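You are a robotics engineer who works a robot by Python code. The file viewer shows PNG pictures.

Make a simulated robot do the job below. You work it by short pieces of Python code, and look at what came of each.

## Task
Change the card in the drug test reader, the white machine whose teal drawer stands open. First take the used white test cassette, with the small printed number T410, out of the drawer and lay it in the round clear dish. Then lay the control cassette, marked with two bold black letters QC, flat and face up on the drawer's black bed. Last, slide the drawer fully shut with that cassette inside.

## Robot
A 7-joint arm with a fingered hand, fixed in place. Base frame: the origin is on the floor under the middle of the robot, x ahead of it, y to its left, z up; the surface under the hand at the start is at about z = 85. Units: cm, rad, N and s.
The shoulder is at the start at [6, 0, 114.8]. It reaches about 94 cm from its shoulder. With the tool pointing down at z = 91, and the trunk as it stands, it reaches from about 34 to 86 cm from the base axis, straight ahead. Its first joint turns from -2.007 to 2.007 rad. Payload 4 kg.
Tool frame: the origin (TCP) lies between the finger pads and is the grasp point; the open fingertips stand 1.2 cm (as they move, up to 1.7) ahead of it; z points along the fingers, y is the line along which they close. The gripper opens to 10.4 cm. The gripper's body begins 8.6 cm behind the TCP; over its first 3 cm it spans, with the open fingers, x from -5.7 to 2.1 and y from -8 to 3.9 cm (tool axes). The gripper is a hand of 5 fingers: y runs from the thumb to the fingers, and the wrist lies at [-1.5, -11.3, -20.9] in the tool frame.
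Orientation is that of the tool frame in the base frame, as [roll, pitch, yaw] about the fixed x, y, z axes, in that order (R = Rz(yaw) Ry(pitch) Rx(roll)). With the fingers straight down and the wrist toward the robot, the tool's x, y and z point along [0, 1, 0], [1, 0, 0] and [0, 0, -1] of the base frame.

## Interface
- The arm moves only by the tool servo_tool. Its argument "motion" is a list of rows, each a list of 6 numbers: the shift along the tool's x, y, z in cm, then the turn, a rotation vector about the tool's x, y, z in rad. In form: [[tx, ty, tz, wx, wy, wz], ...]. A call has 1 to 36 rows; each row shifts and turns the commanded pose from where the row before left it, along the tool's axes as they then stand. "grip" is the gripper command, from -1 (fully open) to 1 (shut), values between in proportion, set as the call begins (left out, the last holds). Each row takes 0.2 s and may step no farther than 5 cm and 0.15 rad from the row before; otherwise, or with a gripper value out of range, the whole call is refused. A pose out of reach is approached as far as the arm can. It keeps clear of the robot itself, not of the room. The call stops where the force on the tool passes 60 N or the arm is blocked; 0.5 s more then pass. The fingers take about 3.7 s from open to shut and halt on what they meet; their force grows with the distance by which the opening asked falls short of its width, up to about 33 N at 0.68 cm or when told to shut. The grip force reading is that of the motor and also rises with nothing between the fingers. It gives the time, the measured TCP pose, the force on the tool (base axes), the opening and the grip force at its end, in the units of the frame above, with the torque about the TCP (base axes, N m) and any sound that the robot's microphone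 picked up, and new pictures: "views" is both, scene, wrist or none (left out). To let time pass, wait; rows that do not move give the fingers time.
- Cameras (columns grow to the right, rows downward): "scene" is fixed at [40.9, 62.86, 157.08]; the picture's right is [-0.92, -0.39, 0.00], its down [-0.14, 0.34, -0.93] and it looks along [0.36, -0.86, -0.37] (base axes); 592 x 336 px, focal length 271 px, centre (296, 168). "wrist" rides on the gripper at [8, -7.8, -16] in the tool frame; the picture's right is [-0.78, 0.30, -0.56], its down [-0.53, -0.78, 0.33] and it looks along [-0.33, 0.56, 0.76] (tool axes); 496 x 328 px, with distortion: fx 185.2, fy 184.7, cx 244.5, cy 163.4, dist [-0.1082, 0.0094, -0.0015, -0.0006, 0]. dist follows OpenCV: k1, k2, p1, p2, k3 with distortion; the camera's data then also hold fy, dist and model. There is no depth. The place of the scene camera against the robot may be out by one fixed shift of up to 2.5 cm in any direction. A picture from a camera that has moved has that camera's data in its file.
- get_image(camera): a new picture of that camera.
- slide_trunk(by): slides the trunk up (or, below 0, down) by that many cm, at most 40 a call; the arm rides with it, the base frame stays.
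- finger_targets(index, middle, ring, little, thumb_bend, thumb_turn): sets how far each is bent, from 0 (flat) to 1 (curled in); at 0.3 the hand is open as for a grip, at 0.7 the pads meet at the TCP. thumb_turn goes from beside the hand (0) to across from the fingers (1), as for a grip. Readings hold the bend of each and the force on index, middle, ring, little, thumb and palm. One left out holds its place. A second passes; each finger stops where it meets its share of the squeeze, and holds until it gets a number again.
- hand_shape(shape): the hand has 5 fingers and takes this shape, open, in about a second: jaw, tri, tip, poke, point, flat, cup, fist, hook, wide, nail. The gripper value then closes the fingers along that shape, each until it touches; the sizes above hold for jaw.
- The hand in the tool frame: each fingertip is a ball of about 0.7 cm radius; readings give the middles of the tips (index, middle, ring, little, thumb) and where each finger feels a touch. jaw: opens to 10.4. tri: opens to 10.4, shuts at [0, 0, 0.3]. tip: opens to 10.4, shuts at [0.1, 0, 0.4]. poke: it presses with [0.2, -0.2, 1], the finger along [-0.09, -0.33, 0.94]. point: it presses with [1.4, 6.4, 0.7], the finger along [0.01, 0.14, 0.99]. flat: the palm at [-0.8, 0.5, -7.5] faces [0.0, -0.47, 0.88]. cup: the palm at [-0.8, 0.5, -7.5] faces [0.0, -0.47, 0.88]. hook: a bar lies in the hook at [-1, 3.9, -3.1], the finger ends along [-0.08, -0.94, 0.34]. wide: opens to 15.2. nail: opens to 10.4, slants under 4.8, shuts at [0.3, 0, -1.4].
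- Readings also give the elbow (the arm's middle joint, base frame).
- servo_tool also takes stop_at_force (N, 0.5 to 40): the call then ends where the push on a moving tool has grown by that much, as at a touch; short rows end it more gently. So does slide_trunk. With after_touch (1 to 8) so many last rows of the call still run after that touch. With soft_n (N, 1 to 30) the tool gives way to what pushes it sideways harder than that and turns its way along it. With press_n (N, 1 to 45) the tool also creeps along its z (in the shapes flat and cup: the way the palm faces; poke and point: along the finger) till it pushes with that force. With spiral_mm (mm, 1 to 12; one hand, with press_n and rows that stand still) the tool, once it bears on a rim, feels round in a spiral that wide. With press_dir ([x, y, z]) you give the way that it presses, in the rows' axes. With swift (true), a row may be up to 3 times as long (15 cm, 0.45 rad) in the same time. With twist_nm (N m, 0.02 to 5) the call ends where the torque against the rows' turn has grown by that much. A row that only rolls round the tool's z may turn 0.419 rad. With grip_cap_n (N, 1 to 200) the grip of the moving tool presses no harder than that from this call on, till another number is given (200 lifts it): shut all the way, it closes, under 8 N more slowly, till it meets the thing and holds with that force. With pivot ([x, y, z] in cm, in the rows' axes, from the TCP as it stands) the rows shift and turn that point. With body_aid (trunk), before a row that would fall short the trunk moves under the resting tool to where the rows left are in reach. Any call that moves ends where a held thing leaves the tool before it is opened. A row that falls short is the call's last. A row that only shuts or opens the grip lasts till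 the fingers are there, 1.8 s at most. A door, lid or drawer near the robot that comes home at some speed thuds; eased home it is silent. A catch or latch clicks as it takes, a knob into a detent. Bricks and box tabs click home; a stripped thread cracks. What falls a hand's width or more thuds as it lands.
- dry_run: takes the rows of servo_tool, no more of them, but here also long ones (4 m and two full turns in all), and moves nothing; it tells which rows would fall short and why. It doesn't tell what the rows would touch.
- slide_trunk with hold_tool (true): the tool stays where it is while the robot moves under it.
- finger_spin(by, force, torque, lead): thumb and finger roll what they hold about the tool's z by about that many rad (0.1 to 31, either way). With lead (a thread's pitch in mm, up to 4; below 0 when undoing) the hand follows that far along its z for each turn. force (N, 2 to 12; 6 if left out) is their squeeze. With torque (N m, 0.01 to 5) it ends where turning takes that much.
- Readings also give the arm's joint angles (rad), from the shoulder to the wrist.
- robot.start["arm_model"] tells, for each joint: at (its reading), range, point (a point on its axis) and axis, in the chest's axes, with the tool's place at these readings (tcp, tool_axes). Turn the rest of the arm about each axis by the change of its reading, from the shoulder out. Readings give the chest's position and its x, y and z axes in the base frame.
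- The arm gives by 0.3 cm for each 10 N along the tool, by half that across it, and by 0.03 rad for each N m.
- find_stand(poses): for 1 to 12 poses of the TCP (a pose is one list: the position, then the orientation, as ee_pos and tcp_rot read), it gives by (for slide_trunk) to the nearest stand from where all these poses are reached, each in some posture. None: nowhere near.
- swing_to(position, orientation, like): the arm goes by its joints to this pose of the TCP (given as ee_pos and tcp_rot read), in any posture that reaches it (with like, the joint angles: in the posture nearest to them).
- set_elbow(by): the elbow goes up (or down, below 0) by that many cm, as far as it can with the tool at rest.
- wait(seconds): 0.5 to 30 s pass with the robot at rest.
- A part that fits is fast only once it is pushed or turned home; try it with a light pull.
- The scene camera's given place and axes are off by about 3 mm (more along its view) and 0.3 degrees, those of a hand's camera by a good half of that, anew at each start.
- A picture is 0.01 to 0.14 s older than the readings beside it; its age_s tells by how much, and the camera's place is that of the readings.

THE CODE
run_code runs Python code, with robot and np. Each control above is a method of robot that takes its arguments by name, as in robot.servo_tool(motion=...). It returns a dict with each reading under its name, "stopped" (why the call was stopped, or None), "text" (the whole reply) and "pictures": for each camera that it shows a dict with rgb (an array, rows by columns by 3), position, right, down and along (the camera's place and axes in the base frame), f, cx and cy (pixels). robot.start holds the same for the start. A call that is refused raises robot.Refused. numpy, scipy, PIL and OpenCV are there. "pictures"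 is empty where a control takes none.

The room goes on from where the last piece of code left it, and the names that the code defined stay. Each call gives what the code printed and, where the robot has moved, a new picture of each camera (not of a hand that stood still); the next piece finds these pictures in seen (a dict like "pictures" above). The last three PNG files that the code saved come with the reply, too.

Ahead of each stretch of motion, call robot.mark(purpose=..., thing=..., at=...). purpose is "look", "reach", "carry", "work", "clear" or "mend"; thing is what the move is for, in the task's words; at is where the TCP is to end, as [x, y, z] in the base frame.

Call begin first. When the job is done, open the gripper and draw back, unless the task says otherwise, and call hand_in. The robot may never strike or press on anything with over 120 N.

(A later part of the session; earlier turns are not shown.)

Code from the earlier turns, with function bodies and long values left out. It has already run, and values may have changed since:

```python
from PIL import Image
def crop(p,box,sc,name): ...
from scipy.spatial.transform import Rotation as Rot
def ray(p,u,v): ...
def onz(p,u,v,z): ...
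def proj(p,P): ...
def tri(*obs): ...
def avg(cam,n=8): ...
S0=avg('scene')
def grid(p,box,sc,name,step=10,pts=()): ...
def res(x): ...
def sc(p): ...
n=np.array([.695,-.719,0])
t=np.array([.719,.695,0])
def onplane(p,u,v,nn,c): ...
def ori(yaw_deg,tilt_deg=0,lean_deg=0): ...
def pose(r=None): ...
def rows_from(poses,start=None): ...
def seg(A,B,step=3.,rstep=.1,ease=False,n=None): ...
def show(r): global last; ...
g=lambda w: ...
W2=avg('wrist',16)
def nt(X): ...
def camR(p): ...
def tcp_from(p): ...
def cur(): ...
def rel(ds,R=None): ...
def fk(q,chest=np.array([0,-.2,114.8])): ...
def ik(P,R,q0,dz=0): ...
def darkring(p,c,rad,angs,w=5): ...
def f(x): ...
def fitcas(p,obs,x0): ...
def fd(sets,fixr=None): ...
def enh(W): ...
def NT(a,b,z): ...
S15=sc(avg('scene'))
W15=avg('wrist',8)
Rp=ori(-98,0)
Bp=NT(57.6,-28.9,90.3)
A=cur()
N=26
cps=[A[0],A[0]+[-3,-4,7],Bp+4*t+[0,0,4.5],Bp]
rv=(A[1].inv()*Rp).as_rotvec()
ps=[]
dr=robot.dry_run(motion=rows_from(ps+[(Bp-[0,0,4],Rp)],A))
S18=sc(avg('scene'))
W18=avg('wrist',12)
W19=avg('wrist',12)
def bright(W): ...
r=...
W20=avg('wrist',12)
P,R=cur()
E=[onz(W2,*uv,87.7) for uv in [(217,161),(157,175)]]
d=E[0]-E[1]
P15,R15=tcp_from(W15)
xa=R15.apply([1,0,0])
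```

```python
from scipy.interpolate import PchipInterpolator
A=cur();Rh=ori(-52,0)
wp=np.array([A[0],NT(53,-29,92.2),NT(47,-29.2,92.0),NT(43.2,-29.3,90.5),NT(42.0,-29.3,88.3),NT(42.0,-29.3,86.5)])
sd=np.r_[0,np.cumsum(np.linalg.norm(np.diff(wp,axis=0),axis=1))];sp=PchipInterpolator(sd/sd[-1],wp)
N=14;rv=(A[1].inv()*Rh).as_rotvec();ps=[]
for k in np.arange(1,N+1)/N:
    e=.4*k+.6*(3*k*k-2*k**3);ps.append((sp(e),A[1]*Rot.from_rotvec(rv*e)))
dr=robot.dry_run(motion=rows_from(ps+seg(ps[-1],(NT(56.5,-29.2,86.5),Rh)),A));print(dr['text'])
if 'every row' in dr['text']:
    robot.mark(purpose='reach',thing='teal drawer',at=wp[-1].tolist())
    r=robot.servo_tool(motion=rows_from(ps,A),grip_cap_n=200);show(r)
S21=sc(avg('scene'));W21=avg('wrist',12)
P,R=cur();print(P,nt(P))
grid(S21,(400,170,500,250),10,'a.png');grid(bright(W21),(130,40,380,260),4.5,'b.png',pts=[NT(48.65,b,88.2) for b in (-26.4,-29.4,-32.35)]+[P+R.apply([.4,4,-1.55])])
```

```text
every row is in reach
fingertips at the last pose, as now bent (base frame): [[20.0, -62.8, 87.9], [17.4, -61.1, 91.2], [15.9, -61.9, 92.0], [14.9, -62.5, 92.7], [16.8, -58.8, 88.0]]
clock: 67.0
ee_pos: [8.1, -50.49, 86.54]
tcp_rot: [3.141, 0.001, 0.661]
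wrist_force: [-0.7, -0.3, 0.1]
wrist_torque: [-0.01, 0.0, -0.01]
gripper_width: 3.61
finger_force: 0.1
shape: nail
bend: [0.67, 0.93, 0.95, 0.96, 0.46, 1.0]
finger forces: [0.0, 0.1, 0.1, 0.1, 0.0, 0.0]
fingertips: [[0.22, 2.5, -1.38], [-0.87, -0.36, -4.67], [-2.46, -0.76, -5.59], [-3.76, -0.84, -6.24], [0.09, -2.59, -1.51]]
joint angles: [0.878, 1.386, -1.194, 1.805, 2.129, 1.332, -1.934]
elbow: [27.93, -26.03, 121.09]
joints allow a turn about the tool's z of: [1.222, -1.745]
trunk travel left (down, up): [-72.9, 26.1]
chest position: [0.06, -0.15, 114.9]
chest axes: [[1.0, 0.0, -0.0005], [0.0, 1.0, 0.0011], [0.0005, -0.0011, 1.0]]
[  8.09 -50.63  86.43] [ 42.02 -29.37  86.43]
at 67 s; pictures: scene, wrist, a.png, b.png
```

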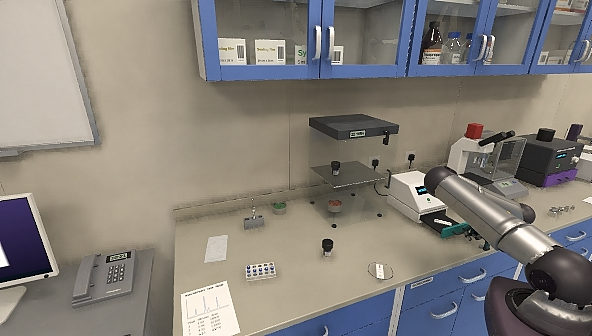

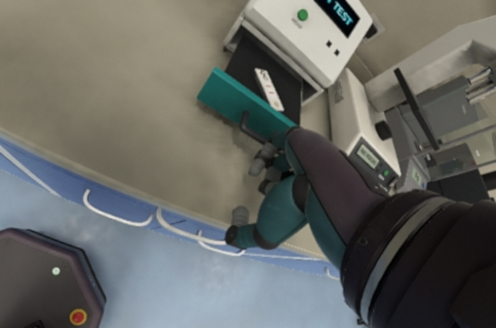

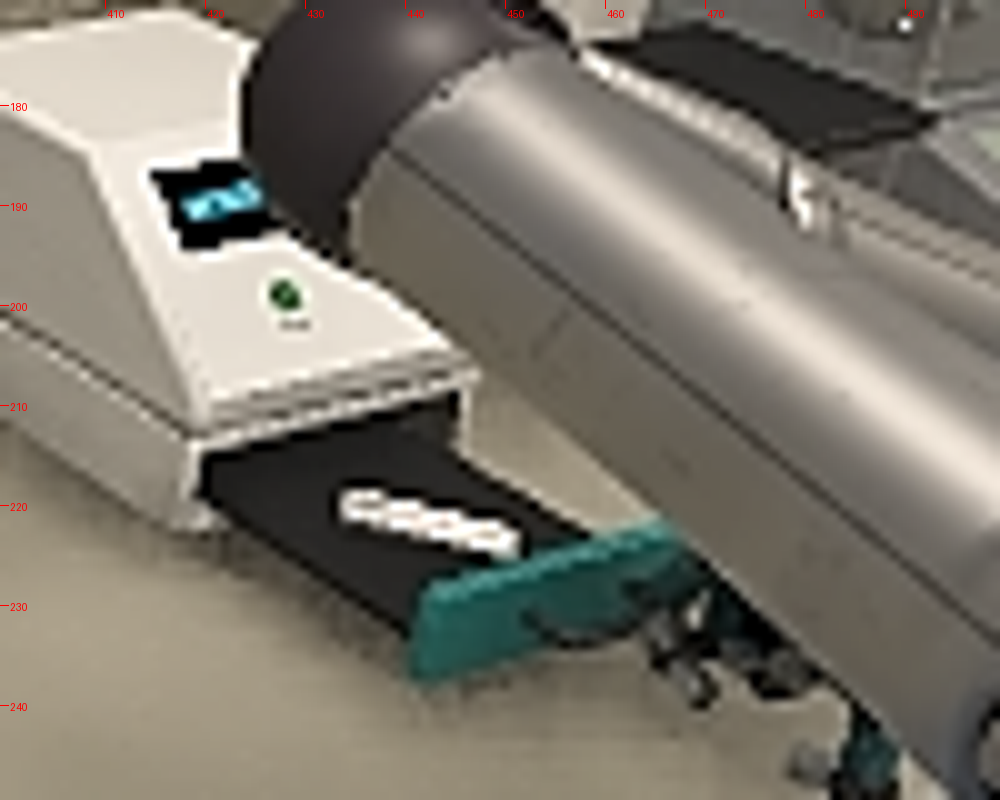

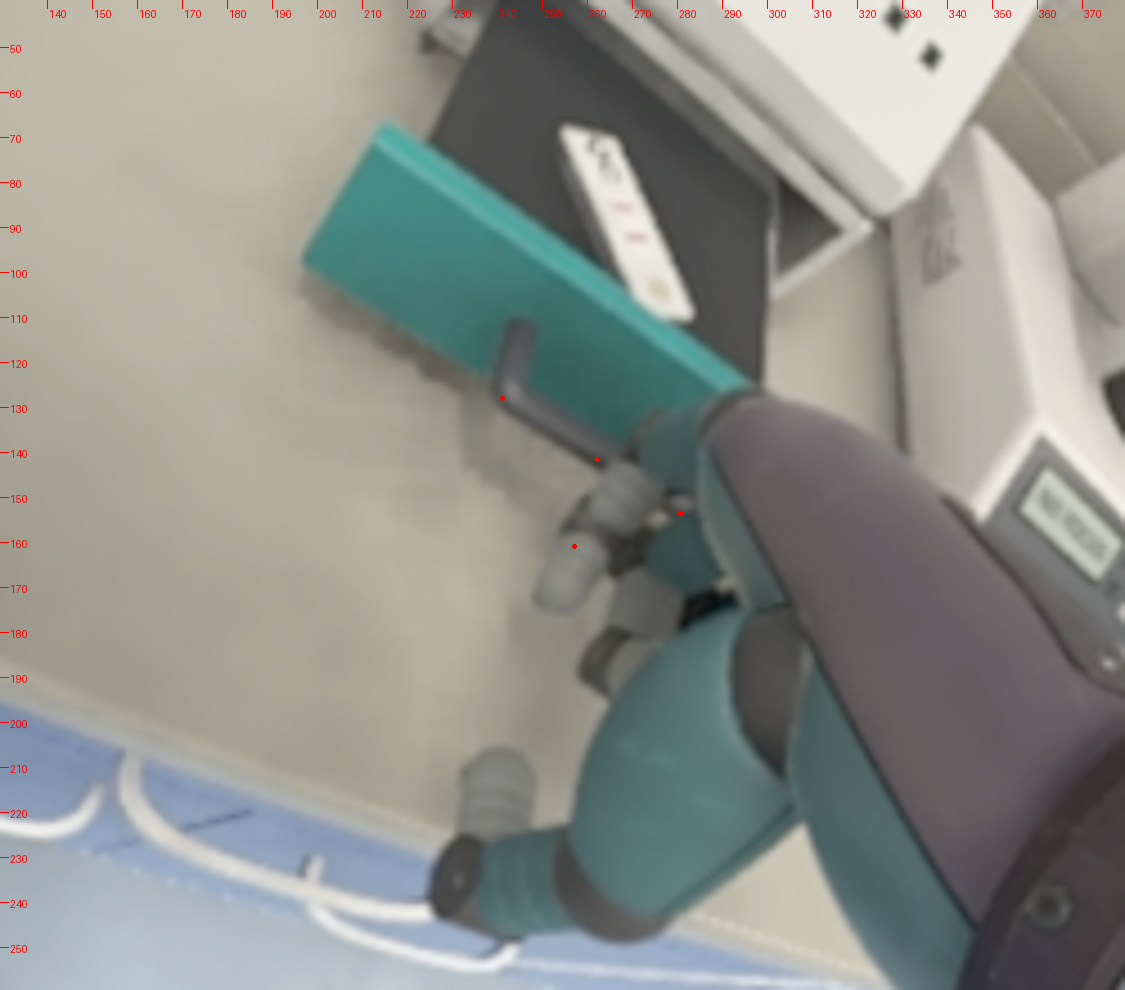

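```python
ax=np.array([np.cos(np.radians(-45.5)),np.sin(np.radians(-45.5)),0])
robot.mark(purpose='work',thing='teal drawer',at=(cur()[0]+13.6*ax).tolist())
r=robot.servo_tool(motion=rel([.5*ax]*24+[.22*ax]*12),stop_at_force=10);show(r)
S22=sc(avg('scene'));W22=avg('wrist',12)
P,R=cur();print(P,nt(P))
grid(S22,(380,160,480,250),10,'a.png');grid(bright(W22),(150,20,380,220),5,'b.png')
```

```text
clock: 73.9
ee_pos: [17.18, -59.74, 86.71]
tcp_rot: [3.134, 0.002, 0.659]
wrist_force: [-3.7, 7.2, 1.7]
wrist_torque: [-0.24, -0.15, 0.02]
gripper_width: 3.54
finger_force: 0.0
shape: nail
bend: [0.68, 0.93, 0.95, 0.96, 0.46, 1.0]
finger forces: [8.3, 0.2, 0.0, 0.0, 0.1, 0.1]
fingertips: [[0.23, 2.41, -1.31], [-0.87, -0.36, -4.67], [-2.46, -0.76, -5.59], [-3.76, -0.84, -6.24], [0.09, -2.59, -1.51]]
touch: [[0.2, 4.93, -2.01], -, -, -, -]
joint angles: [0.836, 1.428, -1.19, 1.464, 2.084, 1.138, -1.607]
elbow: [28.82, -25.73, 119.76]
joints allow a turn about the tool's z of: [2.967, -1.745]
trunk travel left (down, up): [-72.9, 26.1]
chest position: [0.04, -0.06, 114.79]
chest axes: [[1.0, 0.0001, -0.0002], [-0.0001, 1.0, 0.0004], [0.0002, -0.0004, 1.0]]
heard: thud
stopped in row 32: the force on the tool changed by as much as was asked; the commanded pose now lies on the row's line, as far along as the tool got
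[ 17.15 -59.83  86.68] [ 54.94 -29.25  86.68]
at 74 s; pictures: scene, wrist, a.png, b.png
```

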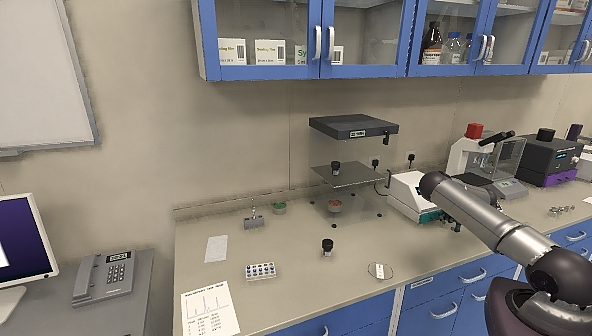

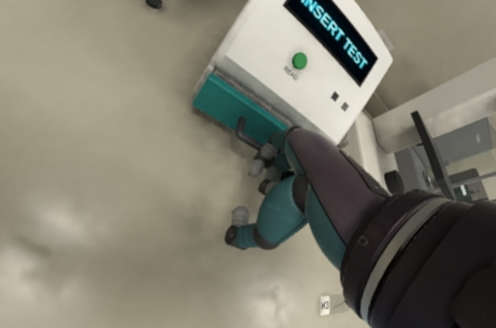

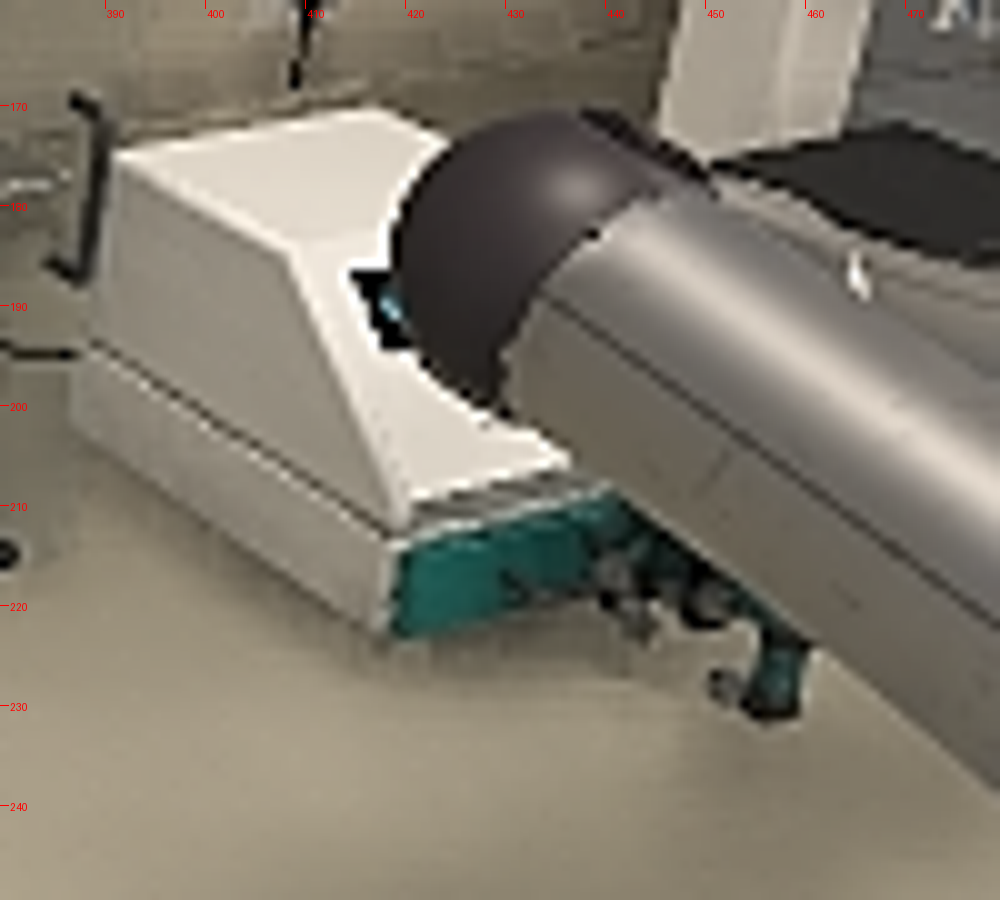

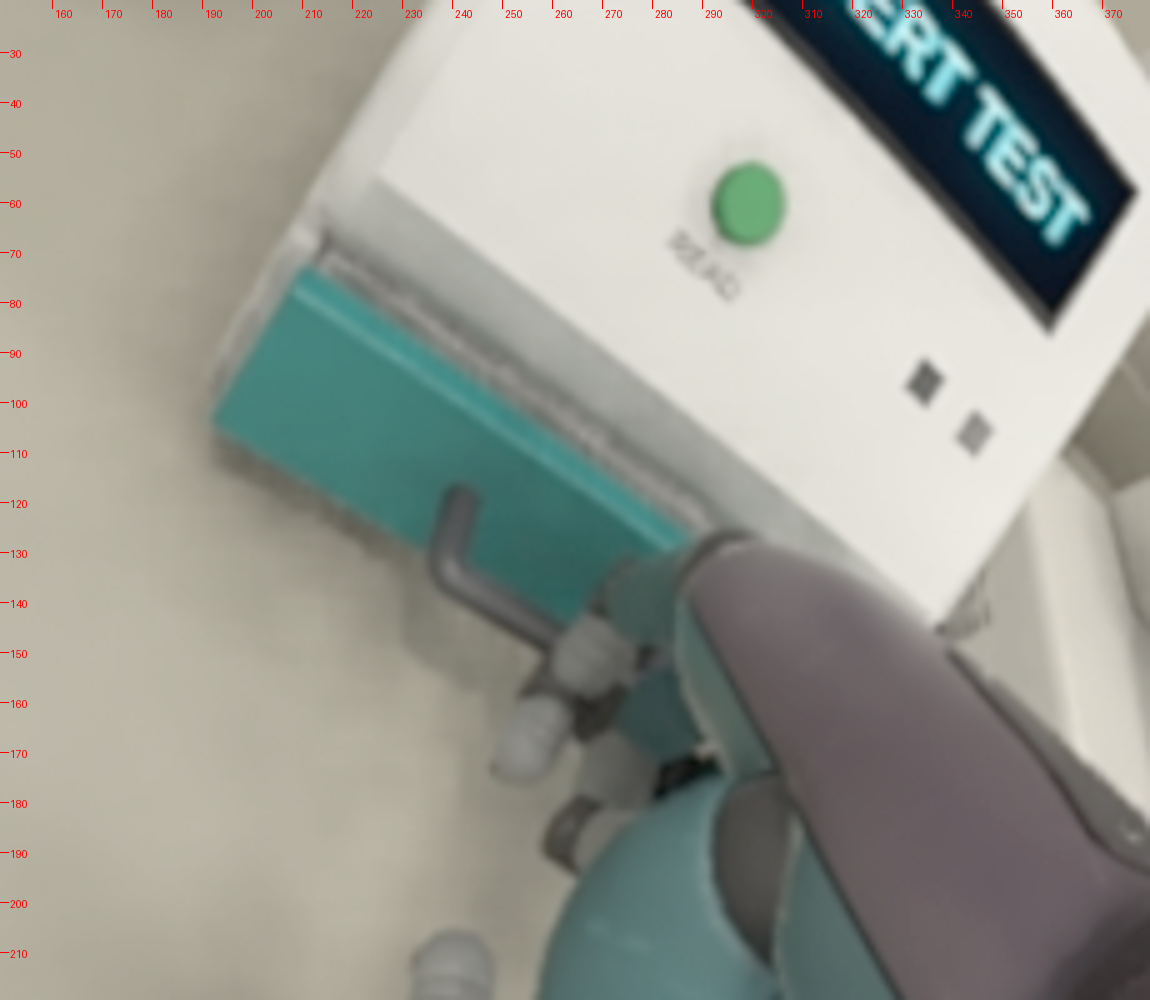

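```python
print(nt(onz(W22,208,77,90.4)),nt(onz(W22,210.5,72.5,90.4)),nt(onz(W21,213,70.5,90.4)))
P,R=cur()
robot.mark(purpose='clear',thing='teal drawer',at=(P-10*ax+[0,0,12]).tolist())
up=np.array([0,0,1.])
r=robot.servo_tool(motion=rel([-.6*ax,-1.1*ax+.3*up,-1.3*ax+.9*up]))
r=robot.servo_tool(motion=rel([-.8*ax+1.2*up]*8+[-.4*ax+.8*up,-.2*ax+.4*up,0*up,0*up]),grip=-1);show(r)
S23=sc(avg('scene'));W23=avg('wrist',12)
P,R=cur();print(P,nt(P))
grid(S23,(300,150,520,300),5,'a.png');grid(bright(W23),(120,20,330,200),5,'b.png',pts=[onz(W22,208,77,90.4),onz(W22,210.5,72.5,90.4)])
df=np.abs(S23['rgb'].astype(int)-S0['rgb']).max(2);Image.fromarray(np.clip(df*3,0,255).astype(np.uint8)).resize((1184,672)).save('c.png')
```

```text
[ 63.1  -20.69  90.4 ] [ 63.88 -20.68  90.4 ] [ 51.04 -20.88  90.4 ]
clock: 77.5
ee_pos: [10.23, -52.75, 98.47]
tcp_rot: [3.141, 0.002, 0.66]
wrist_force: [-0.2, -0.8, 0.0]
mean force: [-0.11, -0.14, 0.34]
wrist_torque: [-0.01, -0.02, -0.04]
gripper_width: 9.85
finger_force: 0.1
shape: nail
bend: [0.3, 0.93, 0.95, 0.96, 0.34, 0.97]
finger forces: [0.0, 0.1, 0.0, 0.0, 0.0, 0.1]
fingertips: [[-0.01, 5.75, 0.12], [-0.87, -0.36, -4.67], [-2.46, -0.76, -5.59], [-3.76, -0.84, -6.24], [-0.03, -5.94, 0.2]]
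joint angles: [0.801, 1.197, -1.382, 1.747, 1.887, 1.374, -1.707]
elbow: [28.89, -23.55, 127.8]
joints allow a turn about the tool's z of: [3.84, -2.094]
trunk travel left (down, up): [-72.9, 26.1]
chest position: [0.07, -0.2, 114.9]
chest axes: [[1.0, 0.0, -0.0006], [0.0, 1.0, 0.0011], [0.0006, -0.0011, 1.0]]
[ 10.22 -52.76  98.59] [ 45.04 -29.32  98.59]
at 78 s; pictures: scene, wrist, a.png, b.png, c.png
```

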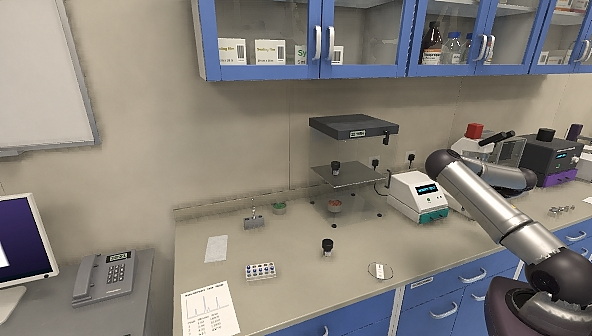

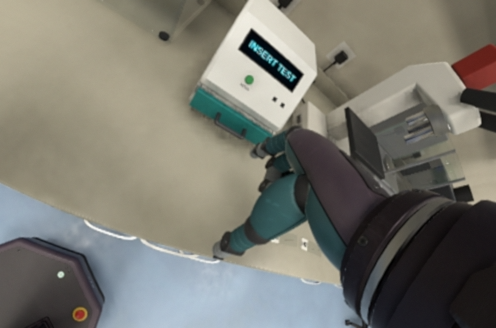

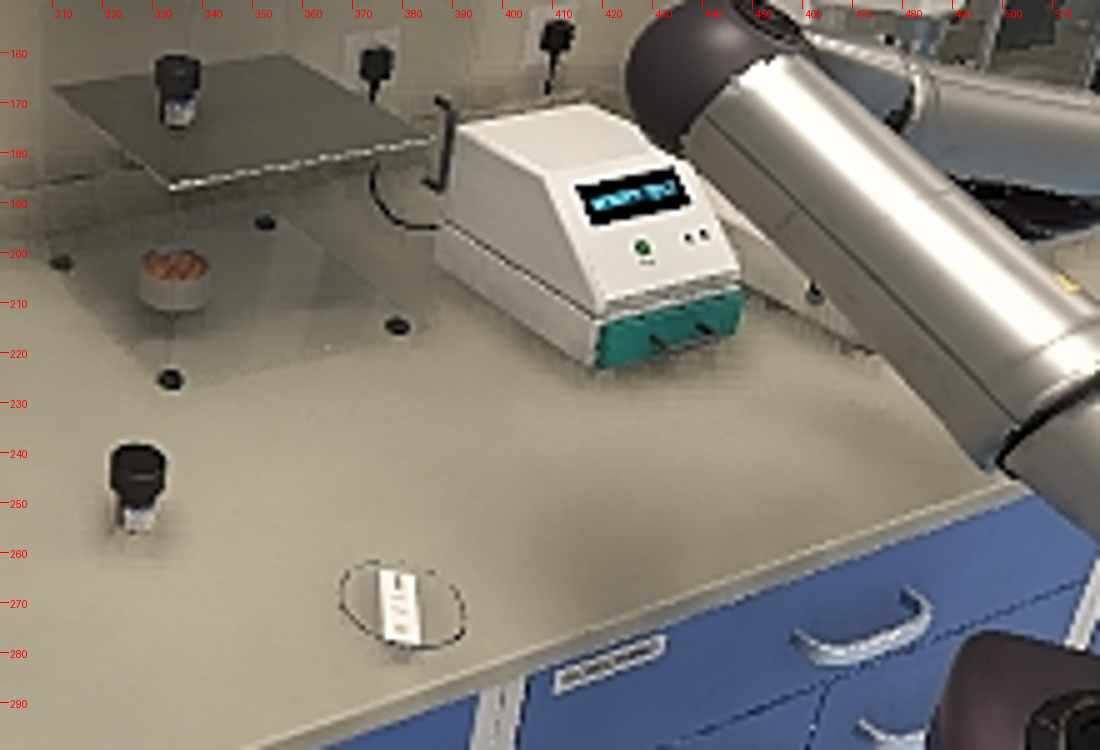

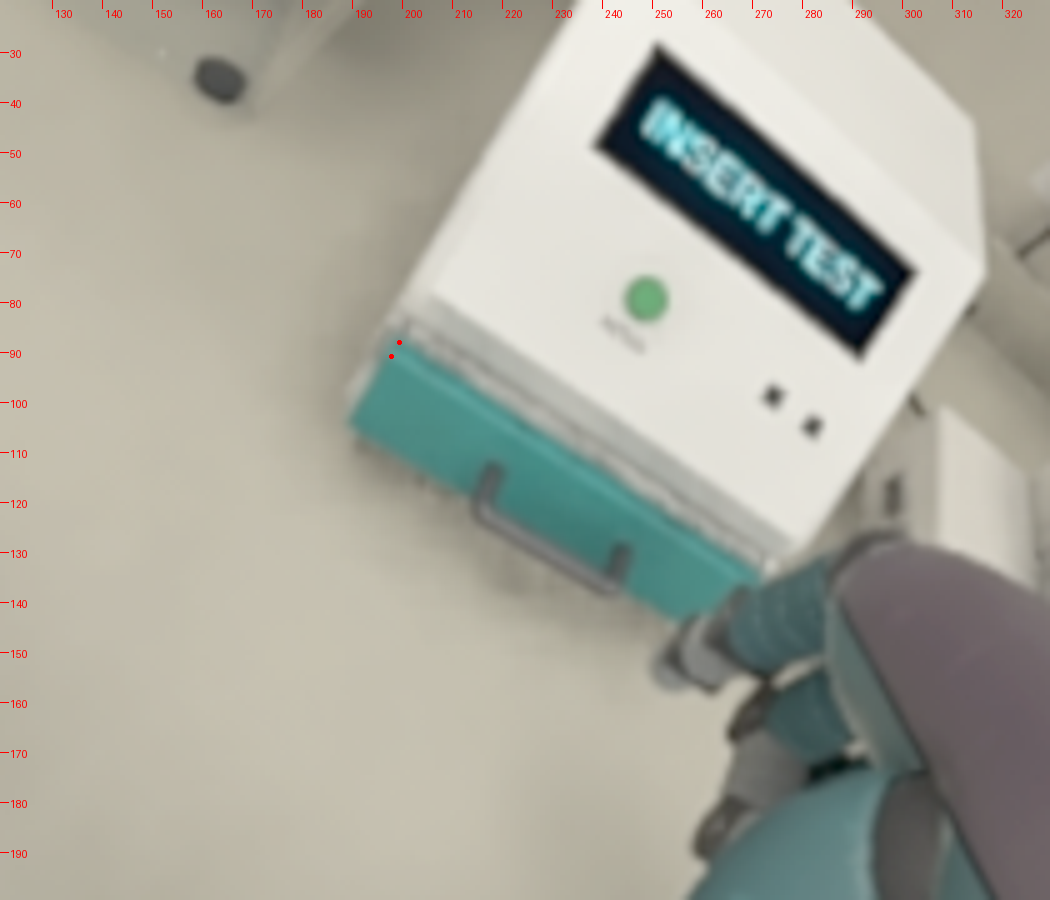

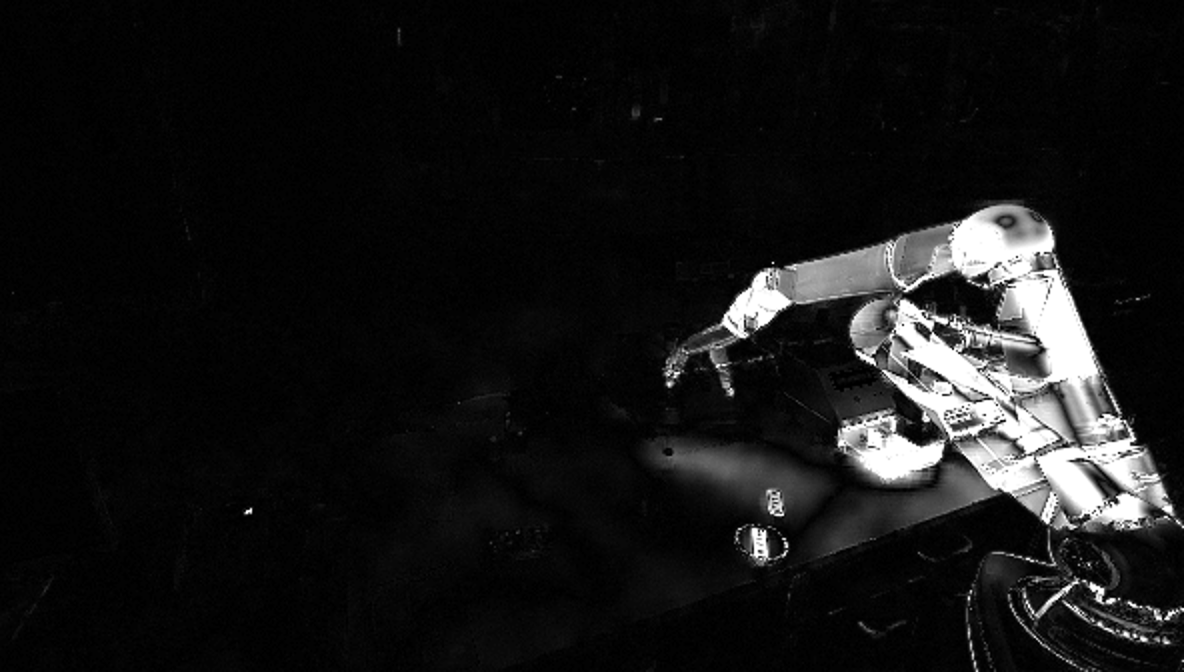

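Request:
hand_in()

```text
Handed in.
```

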